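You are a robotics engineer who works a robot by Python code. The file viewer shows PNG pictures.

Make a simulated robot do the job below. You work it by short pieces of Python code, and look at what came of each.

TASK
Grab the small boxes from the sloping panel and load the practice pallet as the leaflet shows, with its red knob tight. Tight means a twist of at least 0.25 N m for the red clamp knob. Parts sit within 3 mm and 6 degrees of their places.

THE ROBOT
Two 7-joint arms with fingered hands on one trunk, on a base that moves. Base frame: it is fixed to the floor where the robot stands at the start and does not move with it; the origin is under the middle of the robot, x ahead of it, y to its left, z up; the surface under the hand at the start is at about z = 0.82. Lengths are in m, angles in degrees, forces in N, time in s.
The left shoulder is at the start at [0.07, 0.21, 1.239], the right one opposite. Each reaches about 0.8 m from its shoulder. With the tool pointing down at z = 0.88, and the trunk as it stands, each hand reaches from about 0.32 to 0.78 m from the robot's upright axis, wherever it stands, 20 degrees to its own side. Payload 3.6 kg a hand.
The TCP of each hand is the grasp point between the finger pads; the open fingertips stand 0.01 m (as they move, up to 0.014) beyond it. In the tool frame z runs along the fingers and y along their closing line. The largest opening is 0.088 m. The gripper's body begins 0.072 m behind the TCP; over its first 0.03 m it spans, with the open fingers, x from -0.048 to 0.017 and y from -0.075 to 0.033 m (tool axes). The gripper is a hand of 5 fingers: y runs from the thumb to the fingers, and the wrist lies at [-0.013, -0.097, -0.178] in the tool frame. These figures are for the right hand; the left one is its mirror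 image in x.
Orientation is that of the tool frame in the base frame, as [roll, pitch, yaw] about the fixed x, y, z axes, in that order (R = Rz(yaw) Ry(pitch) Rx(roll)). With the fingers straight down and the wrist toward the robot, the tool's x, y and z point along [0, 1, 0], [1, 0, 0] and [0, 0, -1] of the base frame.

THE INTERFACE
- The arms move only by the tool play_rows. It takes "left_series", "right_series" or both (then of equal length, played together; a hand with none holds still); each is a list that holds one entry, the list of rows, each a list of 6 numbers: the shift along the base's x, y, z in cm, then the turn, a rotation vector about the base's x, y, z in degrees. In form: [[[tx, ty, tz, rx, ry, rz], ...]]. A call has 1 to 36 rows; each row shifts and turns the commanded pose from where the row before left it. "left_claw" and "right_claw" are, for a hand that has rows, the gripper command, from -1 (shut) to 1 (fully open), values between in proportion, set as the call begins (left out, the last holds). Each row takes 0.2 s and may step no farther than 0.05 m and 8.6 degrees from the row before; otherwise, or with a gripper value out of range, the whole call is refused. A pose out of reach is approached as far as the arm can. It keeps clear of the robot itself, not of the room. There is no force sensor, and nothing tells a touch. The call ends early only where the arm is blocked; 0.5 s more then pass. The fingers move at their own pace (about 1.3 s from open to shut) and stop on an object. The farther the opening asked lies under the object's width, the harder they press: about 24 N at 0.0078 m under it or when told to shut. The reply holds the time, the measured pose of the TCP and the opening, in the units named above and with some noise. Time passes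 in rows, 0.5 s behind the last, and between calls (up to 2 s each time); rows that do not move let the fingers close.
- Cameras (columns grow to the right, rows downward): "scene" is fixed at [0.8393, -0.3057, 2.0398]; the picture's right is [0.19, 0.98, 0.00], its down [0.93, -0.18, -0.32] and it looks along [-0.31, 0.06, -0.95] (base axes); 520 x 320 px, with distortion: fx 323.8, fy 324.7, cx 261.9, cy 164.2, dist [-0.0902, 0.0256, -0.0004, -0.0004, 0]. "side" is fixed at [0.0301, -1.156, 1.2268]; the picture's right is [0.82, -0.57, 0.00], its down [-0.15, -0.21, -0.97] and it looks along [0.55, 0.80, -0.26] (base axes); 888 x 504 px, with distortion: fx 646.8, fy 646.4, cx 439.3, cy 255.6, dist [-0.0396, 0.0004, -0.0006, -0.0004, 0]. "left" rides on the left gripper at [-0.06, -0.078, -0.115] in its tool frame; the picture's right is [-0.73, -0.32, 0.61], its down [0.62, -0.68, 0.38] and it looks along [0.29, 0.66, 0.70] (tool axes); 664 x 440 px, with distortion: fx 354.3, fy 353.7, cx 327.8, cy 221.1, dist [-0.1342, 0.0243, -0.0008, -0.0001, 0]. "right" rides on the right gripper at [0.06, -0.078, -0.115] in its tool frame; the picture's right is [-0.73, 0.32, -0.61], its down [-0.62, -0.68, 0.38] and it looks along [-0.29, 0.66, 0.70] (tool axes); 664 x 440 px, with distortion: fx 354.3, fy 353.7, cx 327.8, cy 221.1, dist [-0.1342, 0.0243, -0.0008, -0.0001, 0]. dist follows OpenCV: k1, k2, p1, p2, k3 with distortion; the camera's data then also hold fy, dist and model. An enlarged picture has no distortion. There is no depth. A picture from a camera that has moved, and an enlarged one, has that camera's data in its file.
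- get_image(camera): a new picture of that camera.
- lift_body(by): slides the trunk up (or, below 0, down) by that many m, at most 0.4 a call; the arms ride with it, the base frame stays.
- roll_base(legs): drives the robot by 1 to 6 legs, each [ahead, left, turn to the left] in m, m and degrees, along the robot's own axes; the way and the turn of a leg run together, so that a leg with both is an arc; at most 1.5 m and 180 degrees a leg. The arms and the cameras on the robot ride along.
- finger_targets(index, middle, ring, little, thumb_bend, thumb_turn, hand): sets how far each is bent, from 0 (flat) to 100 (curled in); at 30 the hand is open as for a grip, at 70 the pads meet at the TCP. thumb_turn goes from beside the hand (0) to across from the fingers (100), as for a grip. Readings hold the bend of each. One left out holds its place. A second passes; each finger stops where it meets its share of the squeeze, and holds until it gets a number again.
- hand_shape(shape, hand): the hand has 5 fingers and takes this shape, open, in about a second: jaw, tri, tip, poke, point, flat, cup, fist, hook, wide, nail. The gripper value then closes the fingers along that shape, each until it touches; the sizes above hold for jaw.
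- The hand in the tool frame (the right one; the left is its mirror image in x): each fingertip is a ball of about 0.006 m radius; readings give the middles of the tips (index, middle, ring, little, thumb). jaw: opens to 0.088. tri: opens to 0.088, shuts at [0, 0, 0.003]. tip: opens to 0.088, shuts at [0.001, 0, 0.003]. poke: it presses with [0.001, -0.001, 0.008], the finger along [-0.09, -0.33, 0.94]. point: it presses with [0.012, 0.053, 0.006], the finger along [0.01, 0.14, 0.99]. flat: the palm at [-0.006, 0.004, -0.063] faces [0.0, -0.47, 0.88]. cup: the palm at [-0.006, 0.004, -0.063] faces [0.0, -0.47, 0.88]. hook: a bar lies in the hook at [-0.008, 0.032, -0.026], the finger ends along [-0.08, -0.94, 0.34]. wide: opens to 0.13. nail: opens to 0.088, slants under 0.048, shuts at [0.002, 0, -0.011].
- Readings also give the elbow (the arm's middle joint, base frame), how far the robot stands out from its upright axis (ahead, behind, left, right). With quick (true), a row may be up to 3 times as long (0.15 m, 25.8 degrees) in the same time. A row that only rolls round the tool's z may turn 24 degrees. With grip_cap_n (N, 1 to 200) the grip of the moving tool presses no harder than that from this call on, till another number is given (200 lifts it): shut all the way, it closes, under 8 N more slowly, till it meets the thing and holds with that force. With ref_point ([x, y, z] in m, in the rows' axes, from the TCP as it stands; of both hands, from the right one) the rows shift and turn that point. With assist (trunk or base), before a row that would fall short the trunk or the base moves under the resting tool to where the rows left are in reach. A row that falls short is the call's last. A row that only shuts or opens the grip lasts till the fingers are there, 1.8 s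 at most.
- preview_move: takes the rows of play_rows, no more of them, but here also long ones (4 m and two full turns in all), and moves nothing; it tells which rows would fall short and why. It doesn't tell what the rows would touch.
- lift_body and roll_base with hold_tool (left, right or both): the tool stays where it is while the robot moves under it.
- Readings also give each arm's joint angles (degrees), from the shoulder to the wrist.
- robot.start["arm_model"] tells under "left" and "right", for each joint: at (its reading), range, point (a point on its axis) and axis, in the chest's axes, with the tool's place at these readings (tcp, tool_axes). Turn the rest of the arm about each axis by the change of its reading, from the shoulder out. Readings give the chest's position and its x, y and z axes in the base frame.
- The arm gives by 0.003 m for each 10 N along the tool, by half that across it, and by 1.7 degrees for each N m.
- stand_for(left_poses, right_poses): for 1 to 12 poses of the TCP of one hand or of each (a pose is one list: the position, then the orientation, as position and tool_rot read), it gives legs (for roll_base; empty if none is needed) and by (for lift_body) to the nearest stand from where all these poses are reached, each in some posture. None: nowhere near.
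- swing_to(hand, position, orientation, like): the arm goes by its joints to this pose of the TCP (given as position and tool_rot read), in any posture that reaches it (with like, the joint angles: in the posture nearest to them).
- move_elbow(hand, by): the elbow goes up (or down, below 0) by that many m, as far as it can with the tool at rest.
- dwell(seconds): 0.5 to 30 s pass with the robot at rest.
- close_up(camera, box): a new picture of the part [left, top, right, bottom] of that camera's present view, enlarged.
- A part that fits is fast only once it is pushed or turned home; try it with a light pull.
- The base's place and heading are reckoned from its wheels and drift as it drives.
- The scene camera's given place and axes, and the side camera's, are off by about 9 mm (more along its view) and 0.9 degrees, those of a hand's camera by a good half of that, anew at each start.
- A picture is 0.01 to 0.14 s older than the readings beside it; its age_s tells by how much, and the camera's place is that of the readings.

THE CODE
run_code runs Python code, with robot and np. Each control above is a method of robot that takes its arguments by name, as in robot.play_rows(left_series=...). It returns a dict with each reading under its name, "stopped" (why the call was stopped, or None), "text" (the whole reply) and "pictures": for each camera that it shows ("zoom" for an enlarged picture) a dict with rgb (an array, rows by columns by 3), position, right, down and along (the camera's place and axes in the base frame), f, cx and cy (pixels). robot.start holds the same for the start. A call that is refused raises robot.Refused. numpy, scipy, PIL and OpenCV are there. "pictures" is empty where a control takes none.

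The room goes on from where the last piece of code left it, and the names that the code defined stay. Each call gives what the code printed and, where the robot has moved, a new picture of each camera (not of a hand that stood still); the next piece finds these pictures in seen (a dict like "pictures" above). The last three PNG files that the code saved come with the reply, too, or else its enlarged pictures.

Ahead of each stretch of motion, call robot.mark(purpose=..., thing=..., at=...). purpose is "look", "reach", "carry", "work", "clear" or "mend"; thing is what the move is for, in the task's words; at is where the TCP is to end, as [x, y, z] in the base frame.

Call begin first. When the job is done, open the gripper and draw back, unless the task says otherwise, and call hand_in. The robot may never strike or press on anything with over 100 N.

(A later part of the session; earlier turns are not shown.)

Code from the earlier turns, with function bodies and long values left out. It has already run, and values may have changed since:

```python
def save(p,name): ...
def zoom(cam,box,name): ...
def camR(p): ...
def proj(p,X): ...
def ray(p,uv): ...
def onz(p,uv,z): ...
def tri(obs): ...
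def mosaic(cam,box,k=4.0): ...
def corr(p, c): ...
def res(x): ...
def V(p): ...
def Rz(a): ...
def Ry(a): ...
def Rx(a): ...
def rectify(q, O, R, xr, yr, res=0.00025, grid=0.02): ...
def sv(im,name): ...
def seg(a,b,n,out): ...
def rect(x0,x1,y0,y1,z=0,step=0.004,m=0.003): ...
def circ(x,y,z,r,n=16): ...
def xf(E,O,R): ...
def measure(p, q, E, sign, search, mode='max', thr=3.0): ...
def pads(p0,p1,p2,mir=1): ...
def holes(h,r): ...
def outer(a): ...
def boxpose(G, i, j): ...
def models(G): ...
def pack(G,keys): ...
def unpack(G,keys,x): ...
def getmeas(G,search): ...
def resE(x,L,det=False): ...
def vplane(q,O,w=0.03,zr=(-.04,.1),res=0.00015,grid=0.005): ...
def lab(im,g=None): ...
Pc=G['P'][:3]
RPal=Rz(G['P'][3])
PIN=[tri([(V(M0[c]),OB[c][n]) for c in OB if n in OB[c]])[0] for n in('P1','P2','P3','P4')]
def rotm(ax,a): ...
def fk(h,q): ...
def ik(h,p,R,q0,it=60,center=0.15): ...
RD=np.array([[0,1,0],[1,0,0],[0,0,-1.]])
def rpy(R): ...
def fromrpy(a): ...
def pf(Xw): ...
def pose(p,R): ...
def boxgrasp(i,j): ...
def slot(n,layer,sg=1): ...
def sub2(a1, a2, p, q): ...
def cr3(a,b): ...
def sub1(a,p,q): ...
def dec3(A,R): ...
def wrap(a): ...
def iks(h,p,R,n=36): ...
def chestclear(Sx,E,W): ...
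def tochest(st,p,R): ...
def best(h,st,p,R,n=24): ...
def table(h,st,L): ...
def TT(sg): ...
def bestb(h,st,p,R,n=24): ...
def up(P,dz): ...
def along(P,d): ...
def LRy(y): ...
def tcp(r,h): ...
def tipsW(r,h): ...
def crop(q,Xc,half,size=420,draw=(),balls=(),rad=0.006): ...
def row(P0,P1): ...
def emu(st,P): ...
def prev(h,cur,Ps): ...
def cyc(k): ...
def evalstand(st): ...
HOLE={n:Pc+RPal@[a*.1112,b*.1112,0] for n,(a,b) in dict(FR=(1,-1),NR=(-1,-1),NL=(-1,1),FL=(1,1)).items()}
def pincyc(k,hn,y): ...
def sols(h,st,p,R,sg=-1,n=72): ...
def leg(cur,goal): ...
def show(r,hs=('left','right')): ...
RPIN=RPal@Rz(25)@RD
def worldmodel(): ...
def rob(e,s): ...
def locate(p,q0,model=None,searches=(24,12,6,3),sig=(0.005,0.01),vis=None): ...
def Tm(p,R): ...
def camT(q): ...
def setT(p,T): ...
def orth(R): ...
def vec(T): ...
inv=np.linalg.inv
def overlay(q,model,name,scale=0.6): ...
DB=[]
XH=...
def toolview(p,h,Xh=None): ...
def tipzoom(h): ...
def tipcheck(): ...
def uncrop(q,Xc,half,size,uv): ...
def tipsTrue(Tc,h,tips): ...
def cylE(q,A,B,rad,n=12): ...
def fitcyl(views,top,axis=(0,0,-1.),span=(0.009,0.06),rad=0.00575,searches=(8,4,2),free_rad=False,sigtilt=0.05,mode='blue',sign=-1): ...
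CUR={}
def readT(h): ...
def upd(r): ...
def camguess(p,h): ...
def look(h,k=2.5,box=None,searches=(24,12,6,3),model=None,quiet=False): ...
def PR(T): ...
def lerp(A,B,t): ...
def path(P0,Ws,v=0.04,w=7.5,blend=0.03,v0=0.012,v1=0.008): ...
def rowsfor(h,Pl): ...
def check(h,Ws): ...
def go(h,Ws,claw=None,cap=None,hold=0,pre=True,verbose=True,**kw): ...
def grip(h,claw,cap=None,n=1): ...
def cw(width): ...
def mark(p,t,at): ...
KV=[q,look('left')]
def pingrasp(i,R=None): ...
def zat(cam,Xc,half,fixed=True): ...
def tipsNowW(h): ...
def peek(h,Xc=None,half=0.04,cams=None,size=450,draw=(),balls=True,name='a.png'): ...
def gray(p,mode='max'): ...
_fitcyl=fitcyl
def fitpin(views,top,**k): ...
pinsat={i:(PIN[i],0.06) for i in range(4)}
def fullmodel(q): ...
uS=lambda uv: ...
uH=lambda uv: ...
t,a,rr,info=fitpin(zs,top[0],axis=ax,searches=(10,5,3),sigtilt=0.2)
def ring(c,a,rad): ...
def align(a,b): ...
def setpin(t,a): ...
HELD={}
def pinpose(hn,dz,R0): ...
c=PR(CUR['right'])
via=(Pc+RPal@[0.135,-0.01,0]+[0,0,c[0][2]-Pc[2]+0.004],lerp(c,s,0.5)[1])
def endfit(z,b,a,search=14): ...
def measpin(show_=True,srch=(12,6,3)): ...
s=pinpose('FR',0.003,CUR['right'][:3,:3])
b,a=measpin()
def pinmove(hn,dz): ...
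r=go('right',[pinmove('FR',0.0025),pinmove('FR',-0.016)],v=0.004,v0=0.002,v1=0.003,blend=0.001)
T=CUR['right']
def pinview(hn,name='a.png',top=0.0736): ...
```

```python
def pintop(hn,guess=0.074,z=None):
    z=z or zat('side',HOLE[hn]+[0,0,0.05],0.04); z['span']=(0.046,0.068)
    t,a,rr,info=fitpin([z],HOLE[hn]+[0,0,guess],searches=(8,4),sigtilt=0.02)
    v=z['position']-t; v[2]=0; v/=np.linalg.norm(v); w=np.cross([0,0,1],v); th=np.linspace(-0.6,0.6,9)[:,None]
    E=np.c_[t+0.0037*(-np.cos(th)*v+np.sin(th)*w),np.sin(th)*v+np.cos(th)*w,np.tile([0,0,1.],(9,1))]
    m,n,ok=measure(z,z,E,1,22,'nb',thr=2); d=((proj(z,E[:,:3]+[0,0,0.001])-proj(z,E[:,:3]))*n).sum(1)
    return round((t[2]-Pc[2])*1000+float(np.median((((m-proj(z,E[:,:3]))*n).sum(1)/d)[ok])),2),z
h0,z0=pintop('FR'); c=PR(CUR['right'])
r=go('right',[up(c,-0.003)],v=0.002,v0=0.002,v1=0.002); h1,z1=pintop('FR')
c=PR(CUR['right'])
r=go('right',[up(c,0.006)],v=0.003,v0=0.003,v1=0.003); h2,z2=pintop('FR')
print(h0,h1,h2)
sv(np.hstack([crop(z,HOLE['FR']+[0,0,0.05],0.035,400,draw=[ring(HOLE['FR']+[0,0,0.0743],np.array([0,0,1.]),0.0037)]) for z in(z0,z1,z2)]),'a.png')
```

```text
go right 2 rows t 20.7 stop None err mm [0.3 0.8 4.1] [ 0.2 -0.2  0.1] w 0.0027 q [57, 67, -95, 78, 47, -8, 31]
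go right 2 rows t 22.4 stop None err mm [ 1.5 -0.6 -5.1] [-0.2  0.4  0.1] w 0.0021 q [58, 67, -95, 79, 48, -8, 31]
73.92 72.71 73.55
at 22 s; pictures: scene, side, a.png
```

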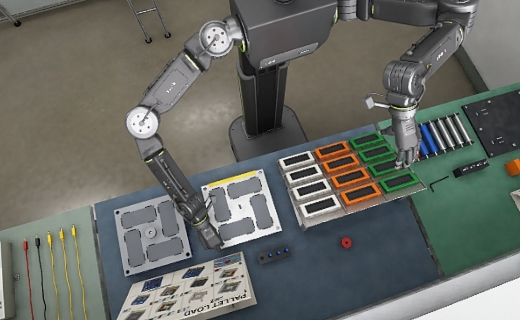

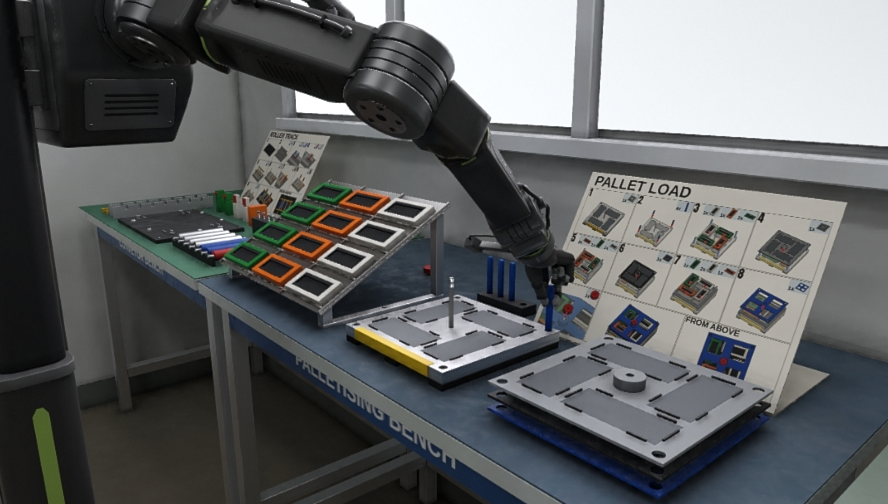

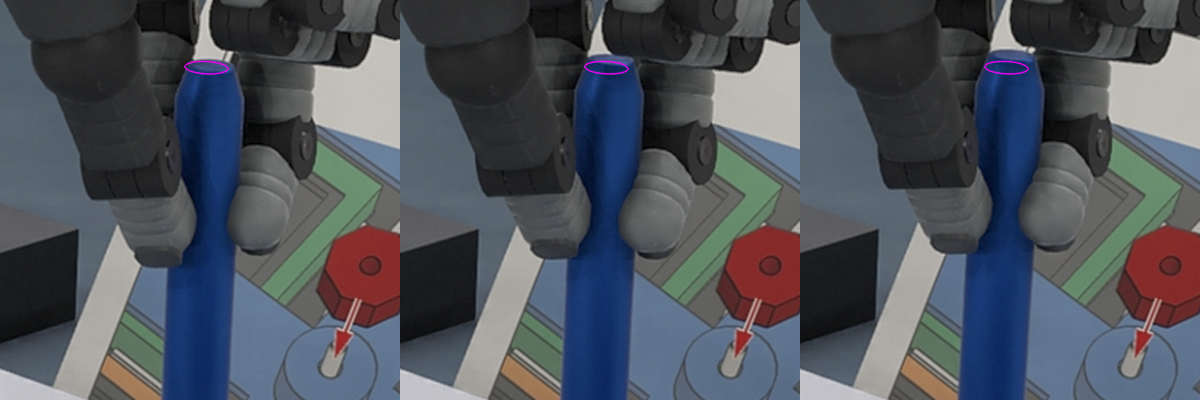

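```python
print(r['text'])
print(vec(CUR['right'])[:3]); q=look('right',searches=(12,6,3)); print(vec(CUR['right'])[:3])
for d in DB[-3:]: print(vec(d['true']@inv(XH['right']))[:3],vec(d['tcp'])[:3])
print(rowsfor('right',path(PR(CUR['right']),[up(PR(CUR['right']),-0.003)],v=0.002,v0=0.002,v1=0.002)))
```

```text
time: 22.4
left_position: [0.6258, 0.0751, 1.3024]
left_tool_rot: [-179.8, -0.1, 99.7]
left_width: 0.0876
left_shape: jaw
left_bend: [30.0, 30.0, 30.0, 30.0, 30.0, 97.0]
left_fingertips: [[-0.0047, 0.0487, 0.0022], [0.0091, 0.0498, 0.003], [0.0229, 0.0499, -0.0001], [0.036, 0.0482, -0.0157], [-0.001, -0.0503, 0.0008]]
left_joint angles: [118.3, 36.8, -95.8, 103.8, 80.4, -81.1, 68.0]
left_elbow: [0.3433, 0.2979, 1.436]
right_position: [0.7237, -0.4446, 0.9002]
right_tool_rot: [170.6, 6.5, 114.2]
right_width: 0.0021
right_shape: tri
right_bend: [68.0, 67.0, 100.0, 100.0, 75.0, 99.0]
right_fingertips: [[0.0092, 0.008, 0.0028], [-0.0075, 0.0082, 0.0034], [-0.0213, -0.0039, -0.055], [-0.0304, -0.0055, -0.0591], [0.0056, 0.0012, 0.0007]]
right_joint angles: [57.8, 67.0, -95.3, 78.9, 47.5, -8.2, 30.7]
right_elbow: [0.3805, -0.5595, 1.241]
right joints allow a turn about the tool's z of: [0.0, 0.0]
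trunk travel left (down, up): [-0.855, 0.085]
robot x, y, heading: [0.1097, -0.1186, 9.7]
stands out: [0.604, 0.267, 0.434, 0.547]
chest position: [0.114, -0.1179, 1.318]
chest axes: [[0.9858, 0.1681, -0.0028], [-0.1681, 0.9858, 0.001], [0.0029, -0.0005, 1.0]]
[ 725.9315 -449.1071  903.3663]
look right (85, 96) shift [-1.32  0.28 -1.43 -0.1  -0.05 -0.16] sd [0.14 0.21 0.06]
[ 724.6103 -448.8315  901.9382]
[ 722.4119 -448.6199  920.5165] [ 720.5 -444.3  919.2]
[ 724.134  -449.3134  901.3645] [ 721.9 -444.8  898.2]
[ 724.6103 -448.8315  901.9382] [ 723.7 -444.6  900.2]
[[0.0, 0.0, -0.1500000000000057, 4.821388431217626e-16, 9.418289320869787e-15, -2.1706964551307156e-15], [0.0, 0.0, -0.1499999999999946, -5.596805544260962e-15, 4.218257280288585e-15, 1.9550509919878385e-14]]
at 22 s; pictures: 359_zoom.png, 360_zoom.png, 361_zoom.png
```

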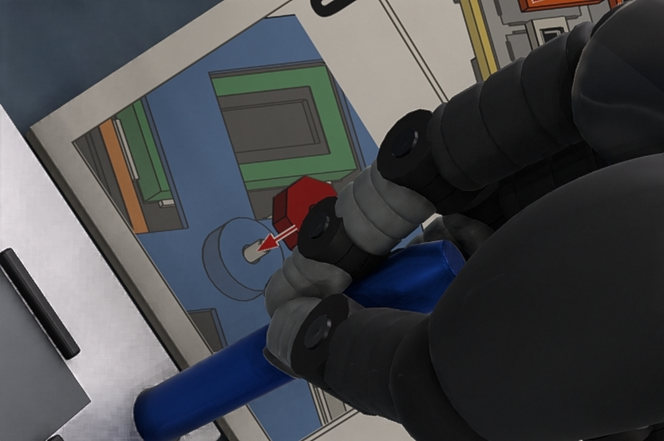

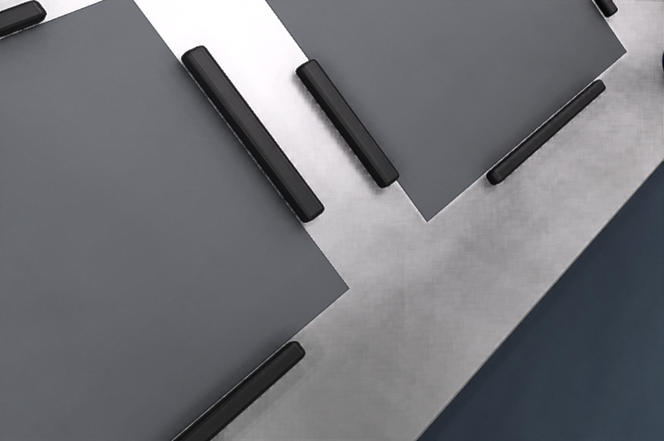

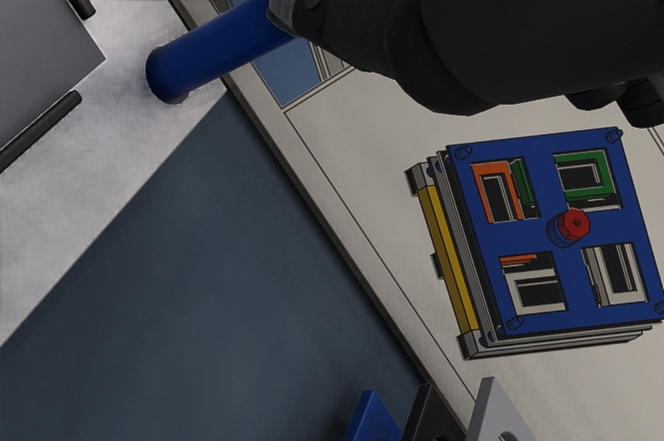

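```python
c=PR(CUR['right'])
r=go('right',[up(c,-0.003)],v=0.002,v0=0.002,v1=0.002); h1,z1=pintop('FR'); print(r['right_position'],r['right_fingertips'])
mark('clear','blue corner pin',c[0]+[0,0,0.05])
r=grip('right',cw(0.03)); h2,z2=pintop('FR'); print(h1,h2,r['right_position'])
q=look('right',searches=(12,6,3)); print(vec(CUR['right'])[:3])
sv(np.hstack([crop(z,HOLE['FR']+[0,0,0.04],0.045,500,draw=[ring(HOLE['FR']+[0,0,0.0743],np.array([0,0,1.]),0.0037)]) for z in(z1,z2)]),'a.png')
```

```text
go right 2 rows t 23.2 stop None err mm [-1.2  1.1  1.6] [ 0.  -0.3  0. ] w 0.0021 q [57, 67, -94, 79, 47, -8, 31]
[0.7225, -0.4435, 0.8988] [[0.0083, 0.0079, 0.0035], [-0.0088, 0.0085, 0.004], [-0.0213, -0.0039, -0.055], [-0.0304, -0.0055, -0.0591], [0.0056, 0.0012, 0.0007]]
grip right t 24.7 w 0.0322 tips [[7.2, 22.0, 3.0], [-7.3, 21.6, 3.5], [-21.1, -6.8, -47.4], [-29.8, -6.8, -52.2], [0.3, -22.1, 2.6]]
73.11 71.28 [0.7219, -0.4435, 0.8954]
look right (86, 95) shift [ 1.15 -0.49  1.01 -0.15  0.08 -0.11] sd [0.12 0.19 0.07]
[ 723.9696 -448.2341  898.1392]
at 25 s; pictures: scene, right, side, a.png
```

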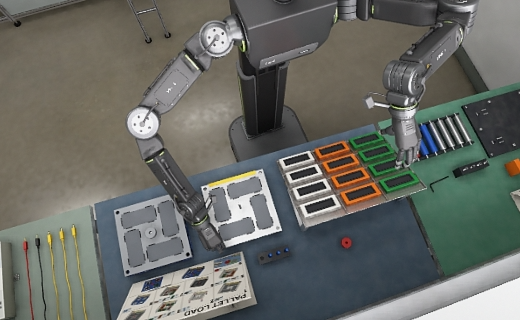

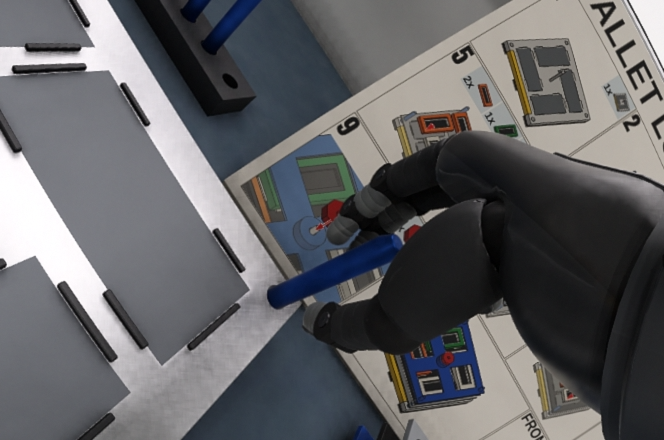

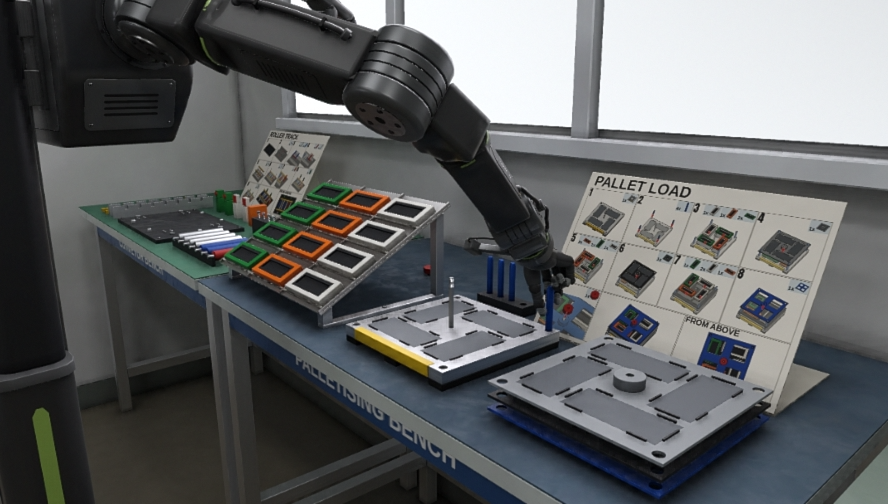

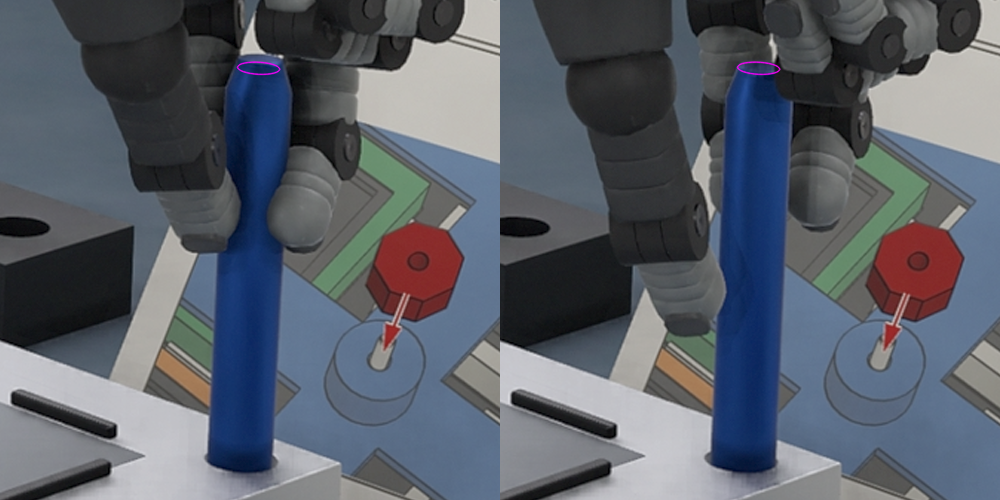

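```python
c=PR(CUR['right']); g=pingrasp(2)
mark('reach','blue corner pin',g[0])
via=(Pc+RPal@[0.135,-0.01,0]+[0,0,0.10],lerp(c,g,0.6)[1])
r=go('right',[up(c,0.05),via,up(g,0.06),up(g,0.04)],blend=[0.012,0.04,0.015])
q=look('right',searches=(12,6,3)); print((CUR['right'][:3,3]-g[0])*1000)
h,z=pintop('FR'); zc=zat('scene',HOLE['FR'],0.03); z['span']=(0.012,0.068)
t,a,rr,info=fitpin([z],HOLE['FR']+[0,0,0.074],searches=(8,4),sigtilt=0.02); print(h,a,info)
sv(np.hstack([crop(zz,HOLE['FR']+[0,0,0.04],0.045,450,draw=[ring(HOLE['FR']+[0,0,0.0743],np.array([0,0,1.]),0.0037)]) for zz in(z,zc)]),'a.png')
```

```text
go right 10 rows t 27.1 stop None err mm [ 2.1 -0.7  0.6] [-0.3  0.   0. ] w 0.0317 q [72, 39, -100, 60, 87, -27, 2]
look right (77, 104) shift [-0.59 -0.79 -1.12  0.47  0.22  0.1 ] sd [0.34 0.27 0.26]
[ 1.5556 -1.4566 39.5312]
72.87 [ 0.0017 -0.0006 -1.    ] [(23, 0.06)]
at 27 s; pictures: scene, right, side, a.png
```

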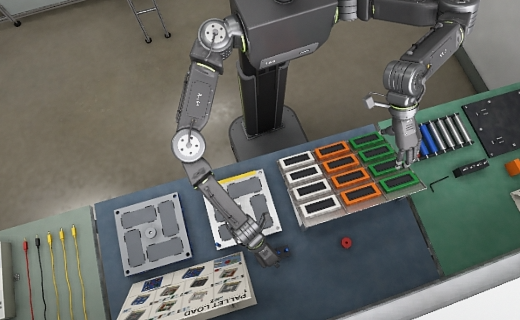

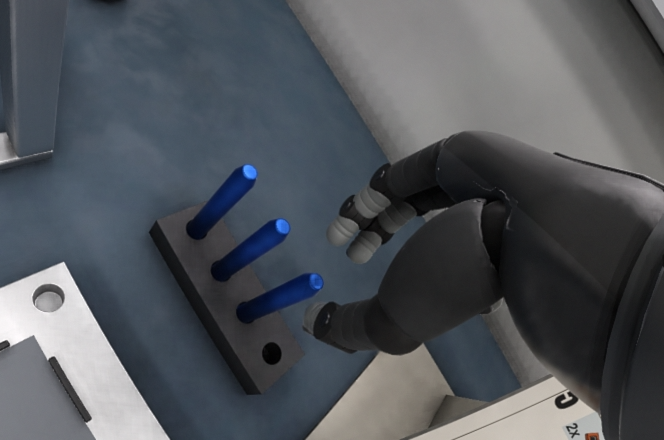

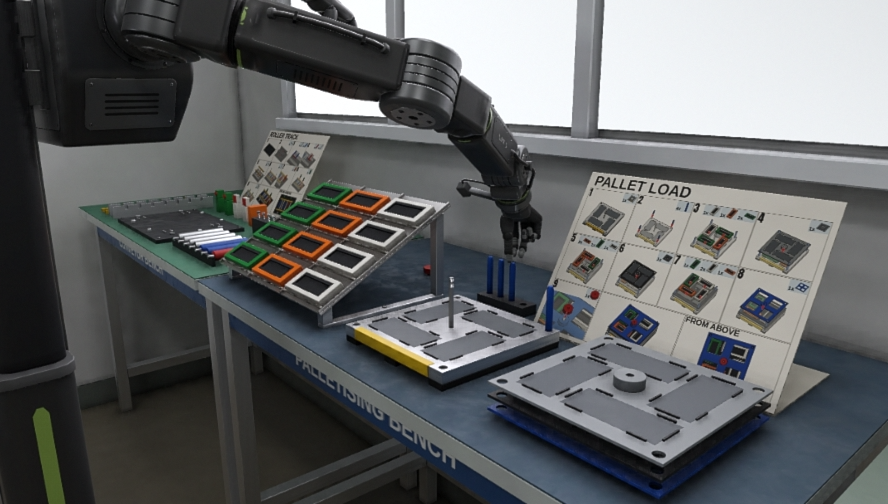

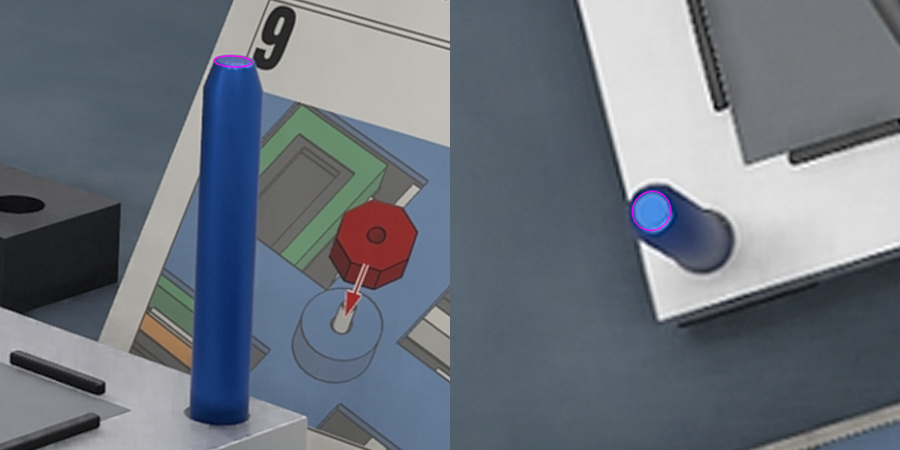

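```python
def takepin(i,g):
    r=go('right',[up(g,0.028),g],v=0.015)
    r=grip('right',cw(0.003),cap=7)
    c=PR(CUR['right']); setpin(PIN[i],np.array([0,0,-1.])); del pinsat[i]
    return c
c=takepin(2,g)
mark('carry','blue corner pin',HOLE['NR']+[0,0,0.05])
r=go('right',[up(c,0.045)],v=0.02,v0=0.008,v1=0.012); print(r['right_fingertips'])
q=look('right',searches=(12,6,3))
b,a=measpin(srch=(25,12,6,3))
```

```text
go right 4 rows t 28.3 stop None err mm [-1.2  1.3 -0.2] [0.2 0.1 0.1] w 0.0317 q [67, 36, -98, 53, 90, -24, -4]
grip right t 31.1 w 0.0063 tips [[7.0, 5.9, 2.7], [-7.7, 5.2, 2.3], [-21.3, -5.3, -54.3], [-30.4, -4.2, -58.0], [0.1, -10.8, 1.8]]
go right 4 rows t 32.3 stop None err mm [ 1.4  1.1 -0.7] [-0.  0.  0.] w 0.0063 q [74, 40, -103, 62, 86, -27, 5]
[[0.007, 0.0059, 0.0027], [-0.0077, 0.0052, 0.0023], [-0.0206, -0.0037, -0.0555], [-0.0308, -0.0036, -0.0603], [0.0001, -0.0108, 0.0018]]
look right (70, 80) shift [-0.33 -1.16  0.3  -0.12  0.26  0.04] sd [0.45 0.45 0.37]
pin bottom [ 0.7994 -0.275   0.8713] tilt [-0.53 -0.18] [(24, 0.07), (24, 0.1)] end 1.0 in hand [-0.0017 -0.0046  1.    ] [-0.0002 -0.0008  0.0646]
at 32 s; pictures: scene, right, side, a.png
```

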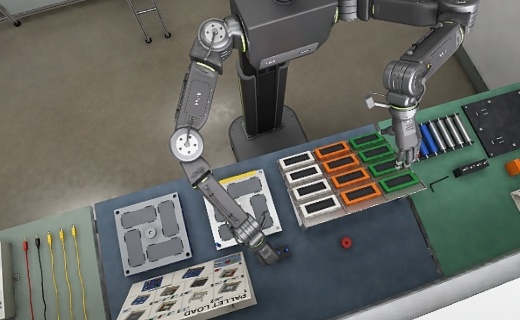

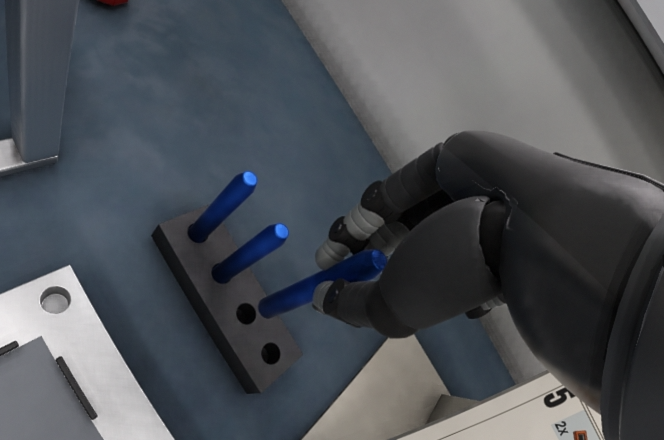

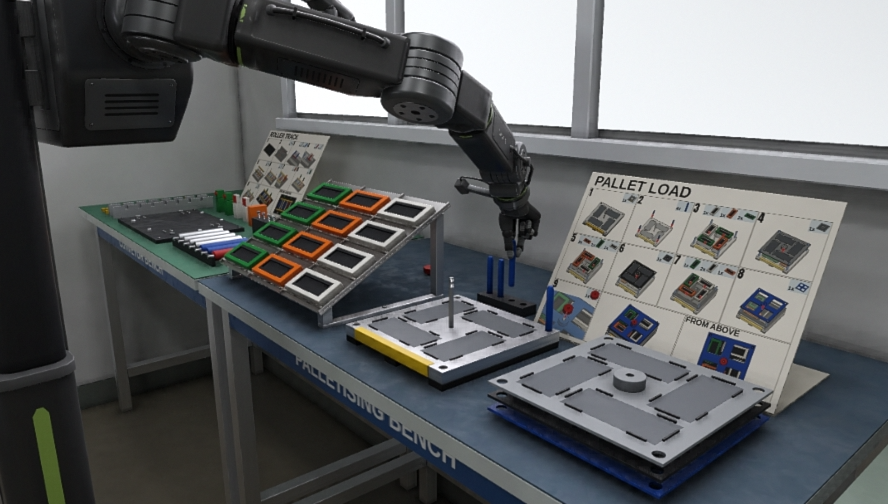

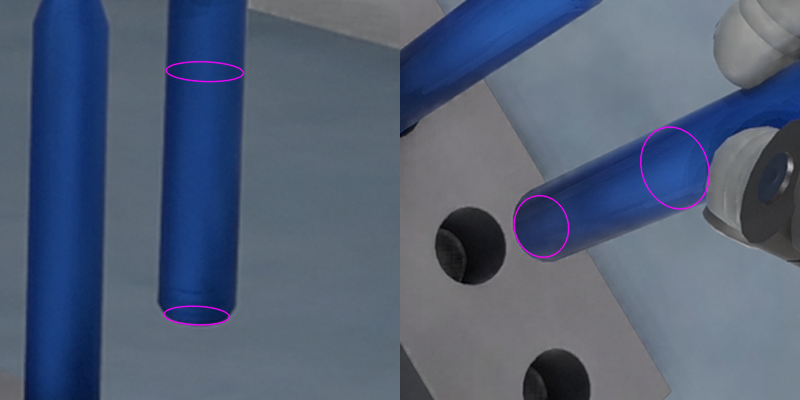

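```python
def PF(x,y,z): return Pc+RPal@[x,y,z]
s=pinpose('NR',0.004,RPIN); c=PR(CUR['right'])
r=go('right',[(PF(0.03,-0.045,0.10),RPIN),up(s,0.02),s],blend=[0.08,0.015])
q=look('right',searches=(12,6,3))
b,a=measpin(); print((b-HOLE['NR'])*1000)
```

```text
go right 13 rows t 36.1 stop None err mm [-0.7 -0.1  2. ] [-0.1 -0.1 -0. ] w 0.0059 q [68, 97, -117, 116, 38, -9, 34]
look right (231, 251) shift [ 1.9   2.98 -1.92 -0.13 -0.33 -0.  ] sd [0.07 0.07 0.04]
pin bottom [ 0.51   -0.4669  0.8566] tilt [-0.46 -2.89] [(24, 0.09), (24, 0.11)] end 0.0 in hand [-0.0332 -0.0416  0.9986] [-0.0023 -0.0027  0.0645]
[ 1.2294 -0.2397  4.2193]
at 36 s; pictures: scene, right, side, a.png
```

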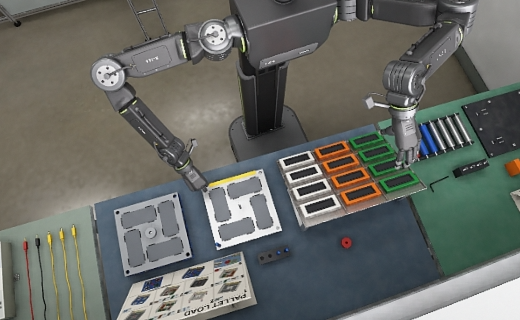

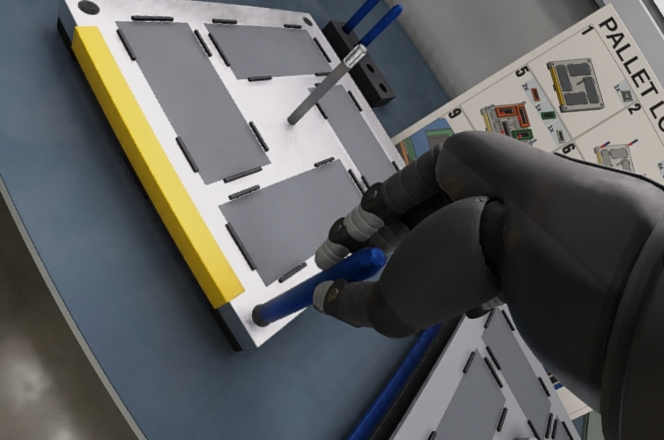

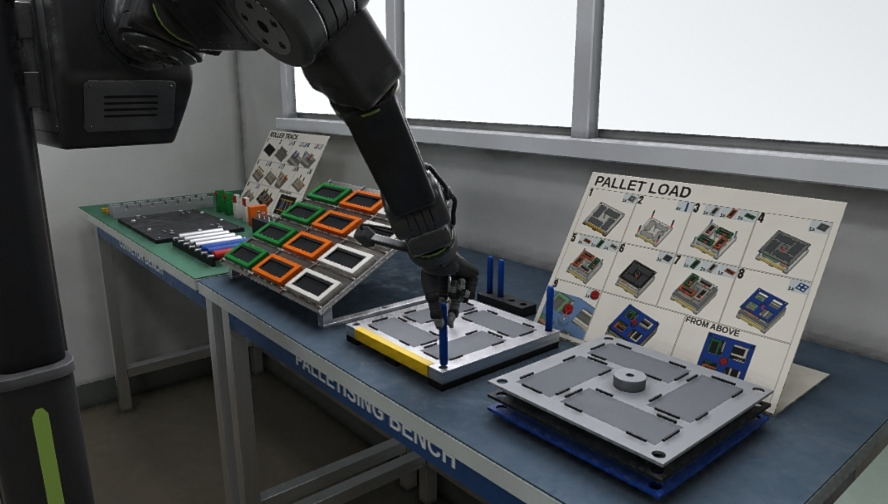

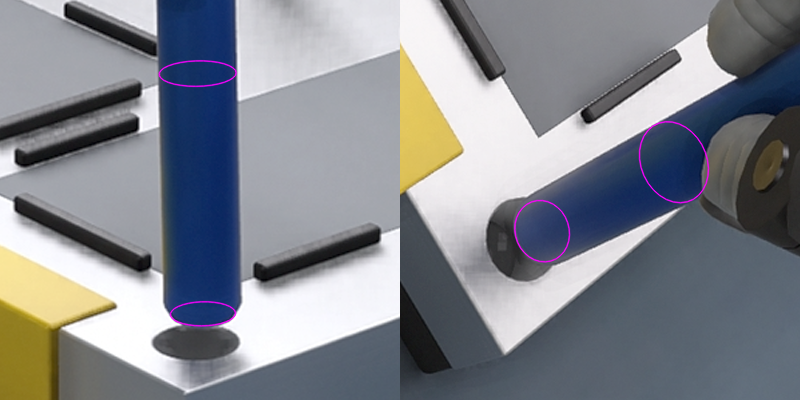

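```python
def insertpin(hn):
    e=pinpose(hn,-0.015,CUR['right'][:3,:3])
    mark('carry','blue corner pin',e[0])
    r=go('right',[pinmove(hn,0.0025),pinmove(hn,-0.003),e],v=0.005,w=1.5,v0=0.002,v1=0.003,blend=0.001)
    q=look('right',searches=(12,6,3)); T=CUR['right']; print('expected end',(T[:3,:3]@HELD['b']+T[:3,3]-HOLE[hn])*1000)
    Xc=HOLE[hn]+[0,0,0.035]; zs=[zat('side',Xc,0.055),zat('right',Xc,0.05)]
    sv(np.hstack([crop(z,Xc,0.05,400,draw=[ring(HOLE[hn]+[0,0,0.0743],np.array([0,0,1.]),0.0037)]) for z in zs]),'a.png')
insertpin('NR')
```

```text
go right 6 rows t 37.6 stop None err mm [1.6 0.5 0.5] [-0.2  0.2 -0. ] w 0.006 q [76, 95, -128, 111, 27, -3, 45]
look right (202, 231) shift [-0.91  0.24  0.7   0.17 -0.14  0.07] sd [0.07 0.07 0.06]
expected end [  0.6493   0.6938 -13.768 ]
at 38 s; pictures: scene, right, side, a.png
```

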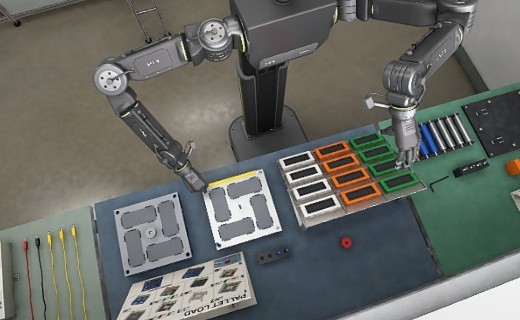

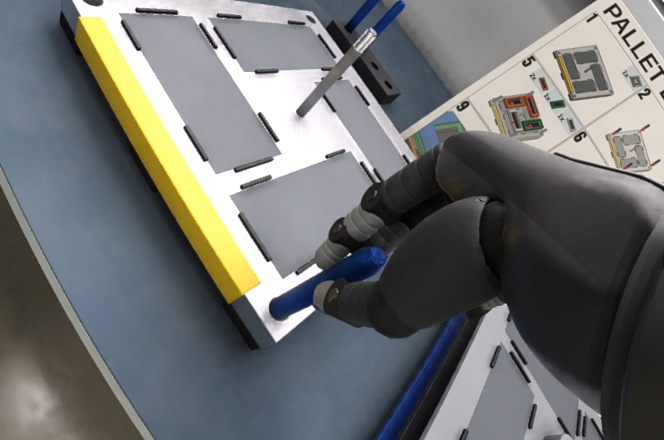

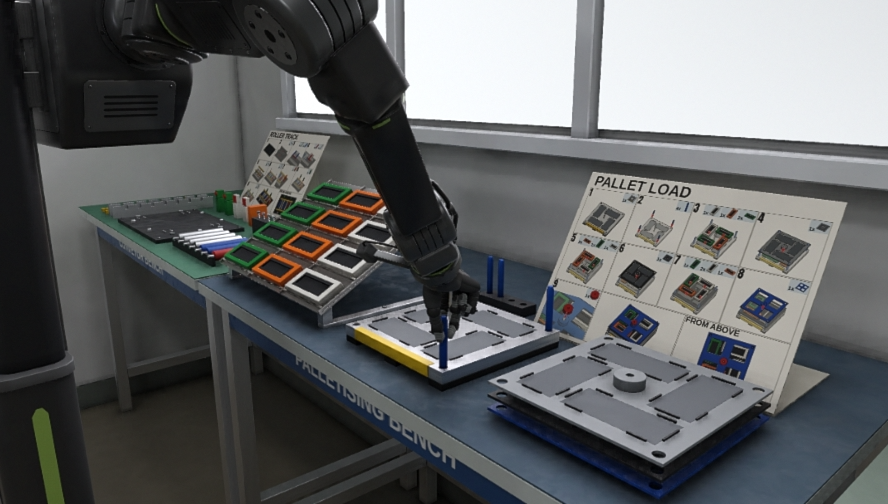

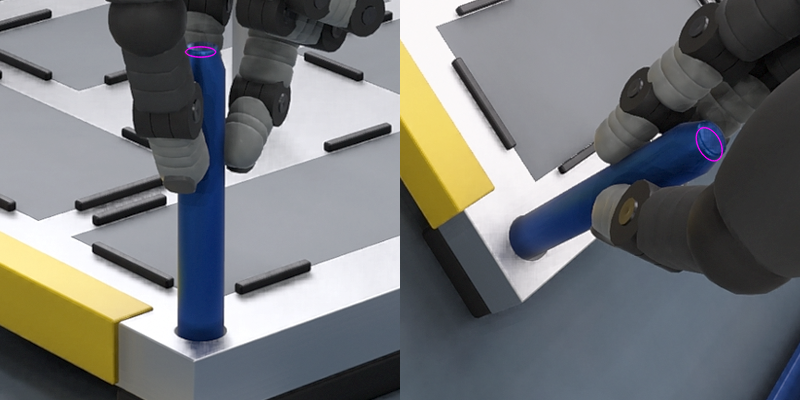

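```python
c=PR(CUR['right']); g=pingrasp(1)
mark('clear','blue corner pin',c[0]+[0,0,0.05])
r=grip('right',cw(0.03),cap=200)
mark('reach','blue corner pin',g[0])
Ws=[up(c,0.055),(PF(0.03,-0.02,0.115),RPIN),up(g,0.07),up(g,0.04)]
s=(HOLE['NL']+[0,0,0.05],RPal@Rz(40)@RD)
print(check('right',Ws+[g,up(g,0.05),(PF(0.03,0.07,0.10),RPal@Rz(35)@RD),up(s,0.03),s]))
r=go('right',Ws,blend=[0.015,0.08,0.02])
q=look('right',searches=(16,8,3)); print((CUR['right'][:3,3]-g[0])*1000)
sv(crop(zat('side',HOLE['NR']+[0,0,0.04],0.045),HOLE['NR']+[0,0,0.04],0.045,350,draw=[ring(HOLE['NR']+[0,0,0.0743],np.array([0,0,1.]),0.0037)]),'a.png')
```

```text
grip right t 39.2 w 0.0304 tips [[7.7, 20.6, 4.0], [-7.2, 20.1, 3.4], [-21.4, -6.1, -48.3], [-31.2, -6.5, -52.0], [-1.4, -21.7, 2.8]]
every row is in reach
go right 15 rows t 42.8 stop None err mm [ 3.3  1.8 -1.5] [ 0.2 -0.4 -0.1] w 0.0305 q [59, 36, -74, 61, 66, -38, 5]
look right (53, 77) shift [-0.25 -2.62 -0.85  0.01  0.13 -0.05] sd [0.45 0.3  0.36]
[ 3.0511 -0.822  37.6037]
at 43 s; pictures: scene, right, side, a.png
```

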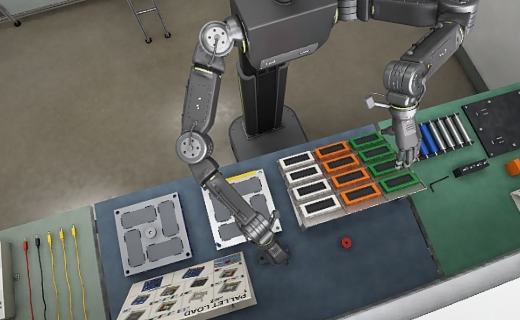

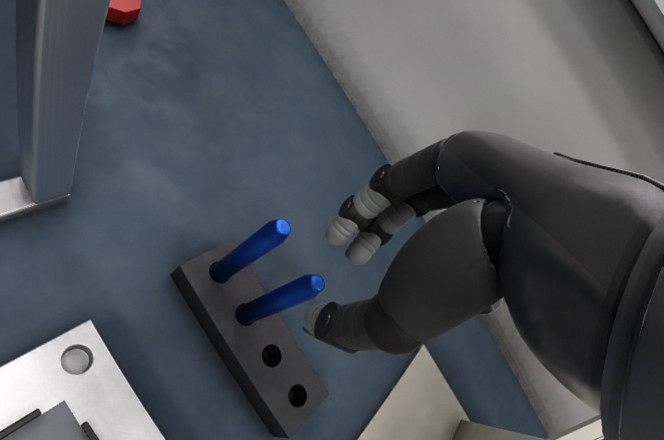

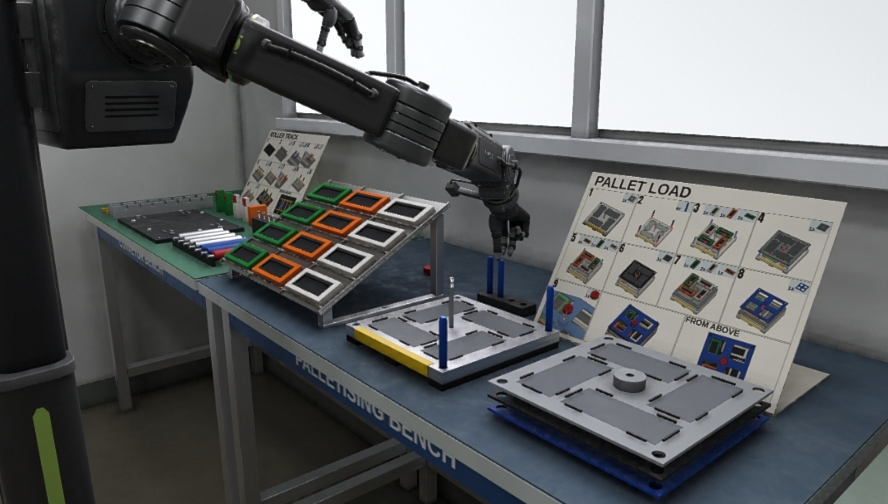

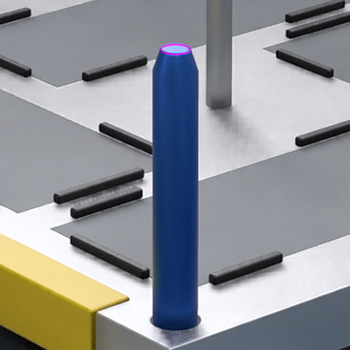

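```python
c=takepin(1,g)
s=pinpose('NL',0.005,RPal@Rz(38)@RD)
mark('carry','blue corner pin',s[0])
r=go('right',[up(c,0.05),(PF(0.03,0.085,0.10),RPal@Rz(33)@RD),up(s,0.02),s],blend=[0.015,0.08,0.015],v0=0.008)
q=look('right',searches=(16,8,3))
b,a=measpin(srch=(25,12,6,3)); print((b-HOLE['NL'])*1000)
```

```text
go right 4 rows t 44.8 stop None err mm [-2.9 -1.5  2.2] [-0.2  0.1 -0.1] w 0.0305 q [56, 34, -74, 56, 67, -35, 3]
grip right t 46.4 w 0.0058 tips [[7.9, 6.8, 3.4], [-6.9, 6.4, 3.7], [-20.4, -5.7, -48.9], [-31.0, -7.0, -53.1], [0.1, -12.2, 2.2]]
go right 14 rows t 50.4 stop None err mm [ 0.9 -1.8  1. ] [-0.2  0.1 -0.2] w 0.0066 q [31, 70, -77, 131, 18, -44, 48]
look right (123, 150) shift [ 3.72  1.97 -1.54  0.06 -0.09 -0.02] sd [0.11 0.1  0.05]
pin bottom [ 0.4887 -0.2484  0.853 ] tilt [-1.66 -0.57] [(24, 0.23), (24, 0.08)] end 3.9 in hand [ 0.0147 -0.0238  0.9996] [ 0.0006 -0.0011  0.0692]
[-0.0196 -3.1918  0.5699]
at 50 s; pictures: scene, right, side, a.png
```

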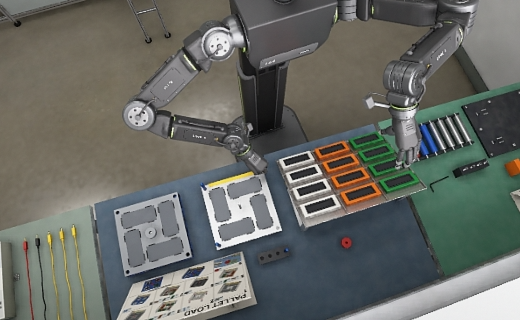

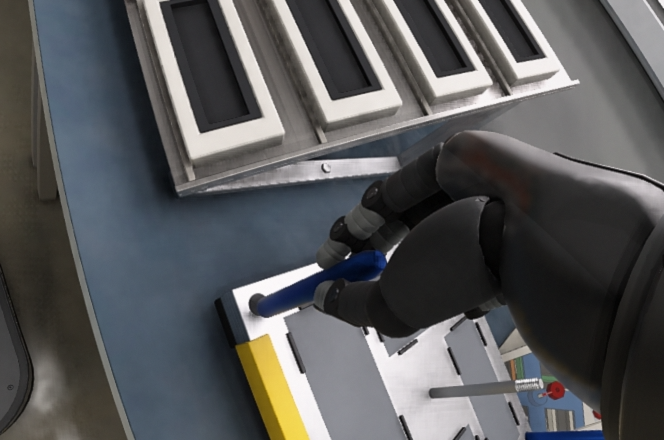

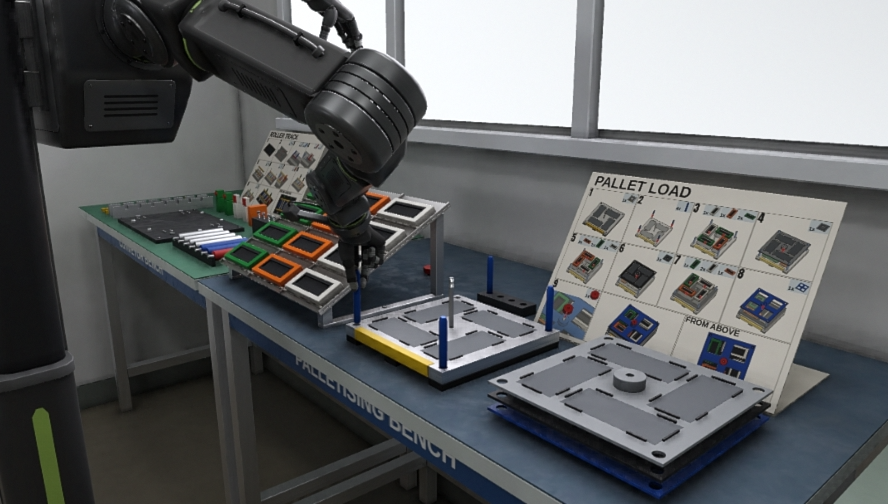

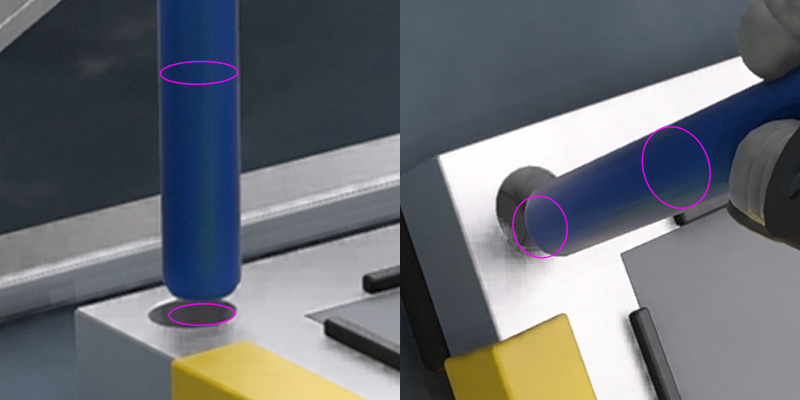

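```python
def endfit(z,b,a,search=12):
    v=z['position']-b; v-=a*(v@a); v/=np.linalg.norm(v); w=np.cross(a,v); th=np.linspace(-0.6,0.6,9)[:,None]
    E=np.c_[b+0.0049*(np.cos(th)*v+np.sin(th)*w),-np.sin(th)*v+np.cos(th)*w,np.tile(a,(9,1))]
    m,n,ok=measure(z,z,E,1,search,'nb',thr=2)
    if ok.sum()<3: return 0.
    d=((proj(z,E[:,:3]+a*0.001)-proj(z,E[:,:3]))*n).sum(1); return float(np.median((((m-proj(z,E[:,:3]))*n).sum(1)/d)[ok])*0.001)
HELD['b']=HELD['b']-HELD['a']*0.0039
b,a=measpin(); print((b-HOLE['NL'])*1000)
```

```text
pin bottom [ 0.4889 -0.2483  0.8568] tilt [-1.77 -0.61] [(24, 0.22), (24, 0.08)] end 0.0 in hand [ 0.0155 -0.0257  0.9995] [ 0.0005 -0.001   0.0653]
[ 0.1487 -3.1704  4.4214]
at 50 s; pictures: a.png
```

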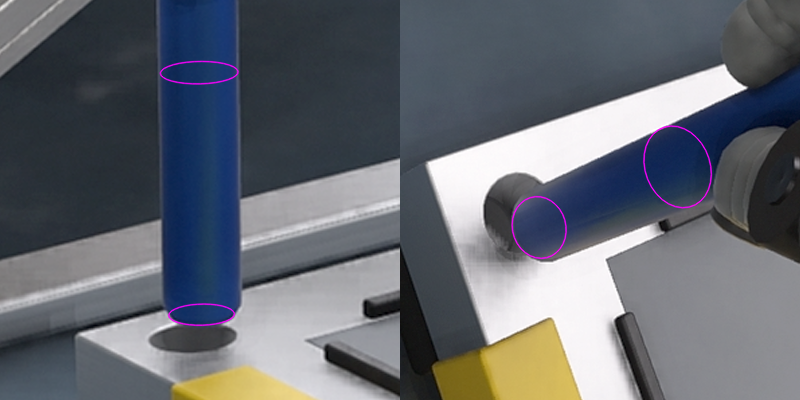

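```python
def insertpin(hn):
    e=pinpose(hn,-0.015,CUR['right'][:3,:3])
    mark('carry','blue corner pin',e[0])
    r=go('right',[pinmove(hn,0.0035),pinmove(hn,-0.003),e],v=0.004,w=1.5,v0=0.003,v1=0.003,blend=0.001)
    q=look('right',searches=(12,6,3)); T=CUR['right']; print('expected end',(T[:3,:3]@HELD['b']+T[:3,3]-HOLE[hn])*1000)
    Xc=HOLE[hn]+[0,0,0.035]; zs=[zat('side',Xc,0.055),zat('right',Xc,0.05)]
    sv(np.hstack([crop(z,Xc,0.05,400,draw=[ring(HOLE[hn]+[0,0,0.0743],np.array([0,0,1.]),0.0037)]) for z in zs]),'a.png')
insertpin('NL')
```

```text
go right 6 rows t 52.1 stop None err mm [-1.5  2.2  1.7] [ 0.  -0.2 -0.1] w 0.006 q [29, 68, -79, 129, 10, -42, 53]
look right (114, 133) shift [ 0.26 -0.61  0.87 -0.17 -0.09  0.09] sd [0.1  0.09 0.05]
expected end [ -0.9126   1.392  -12.399 ]
at 52 s; pictures: scene, right, side, a.png
```

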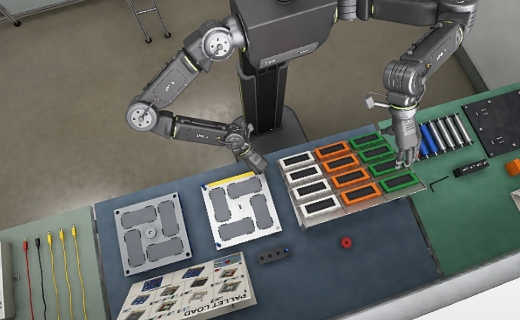

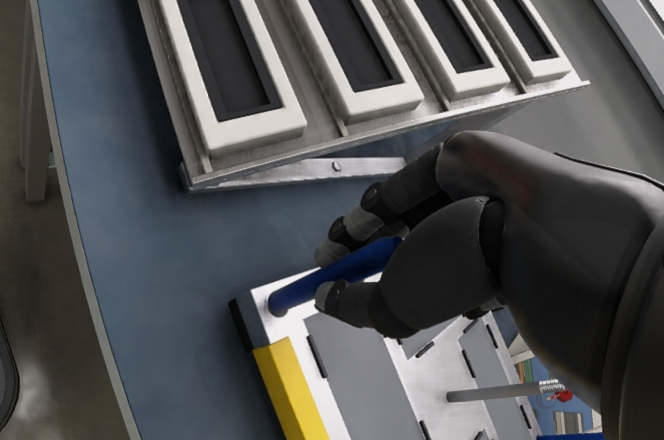

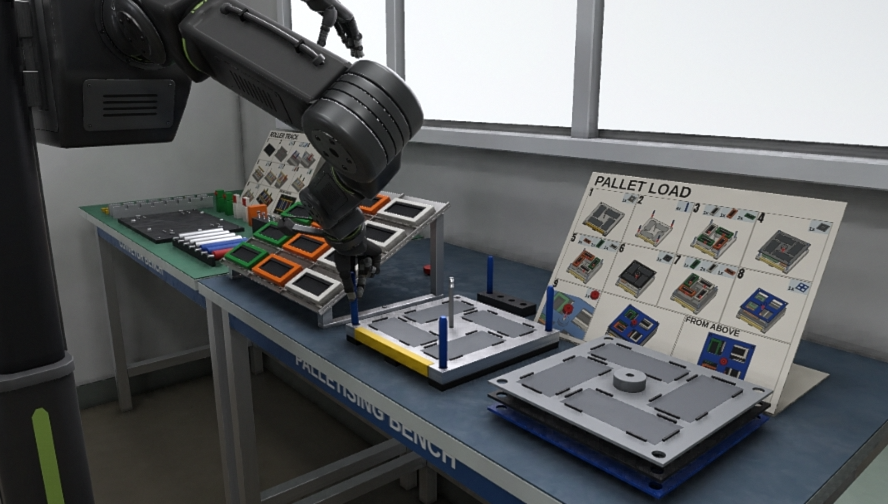

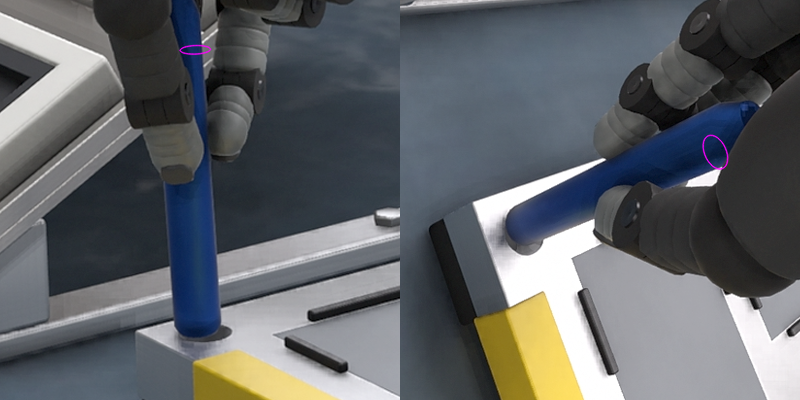

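```python
c=PR(CUR['right']); setpin(HOLE['NL']+[-0.001,0.002,0]+np.array([-0.03,0.04,1])*0.088,-np.array([-0.03,0.04,1])/np.linalg.norm([-0.03,0.04,1]))
mark('mend','blue corner pin',c[0]+[0,0,0.006])
r=go('right',[(c[0]+[0.0007,-0.0018,0.0065],c[1])],v=0.004,v0=0.004,v1=0.003)
q=look('right',searches=(12,6,3))
def measpin(show_=True,srch=(12,6,3)):
    T=CUR['right']; a=T[:3,:3]@HELD['a']; b=T[:3,:3]@HELD['b']+T[:3,3]; Xc=b-a*0.025
    zs=[zat('side',Xc,0.05),zat('right',Xc,0.04)]; s0=0.088-HELD['b'][2]+0.02
    zs[0]['span']=(s0,0.083); zs[1]['span']=(s0+0.003,0.083); zs[1]['sk']=2
    t,a,rr,info=_fitcyl(zs,b-a*0.088,axis=a,searches=srch,sigtilt=0.2,mode='nb',sign=1); e=endfit(zs[0],t+a*0.088,a); t=t+a*e; setpin(t,a)
    print('pin bottom',t+a*0.088,'tilt',np.round(np.degrees(a[:2]),2),info,'end',round(e*1000,1),'in hand',HELD['a'],HELD['b'])
    if show_: sv(np.hstack([crop(z,t+a*0.075,0.025,400,draw=[ring(t+a*0.088,a,0.0049),ring(t+a*0.065,a,0.00575)]) for z in zs]),'a.png')
    return t+a*0.088,a
b,a=measpin(srch=(20,10,5,3)); print((b-HOLE['NL'])*1000)
```

```text
go right 2 rows t 53.0 stop None err mm [ 0.7 -0.7 -2.9] [-0.1  0.1  0.2] w 0.0056 q [30, 69, -78, 130, 11, -42, 52]
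look right (117, 137) shift [-0.95  0.6   0.25  0.    0.06 -0.19] sd [0.1  0.09 0.05]
pin bottom [ 0.4862 -0.2443  0.855 ] tilt [-0.87  0.35] [(24, 0.22), (24, 0.16)] end 1.5 in hand [ 0.0351 -0.0325  0.9989] [ 0.0026 -0.0012  0.0542]
[-2.5578  0.8723  2.5321]
at 53 s; pictures: scene, right, side, a.png
```

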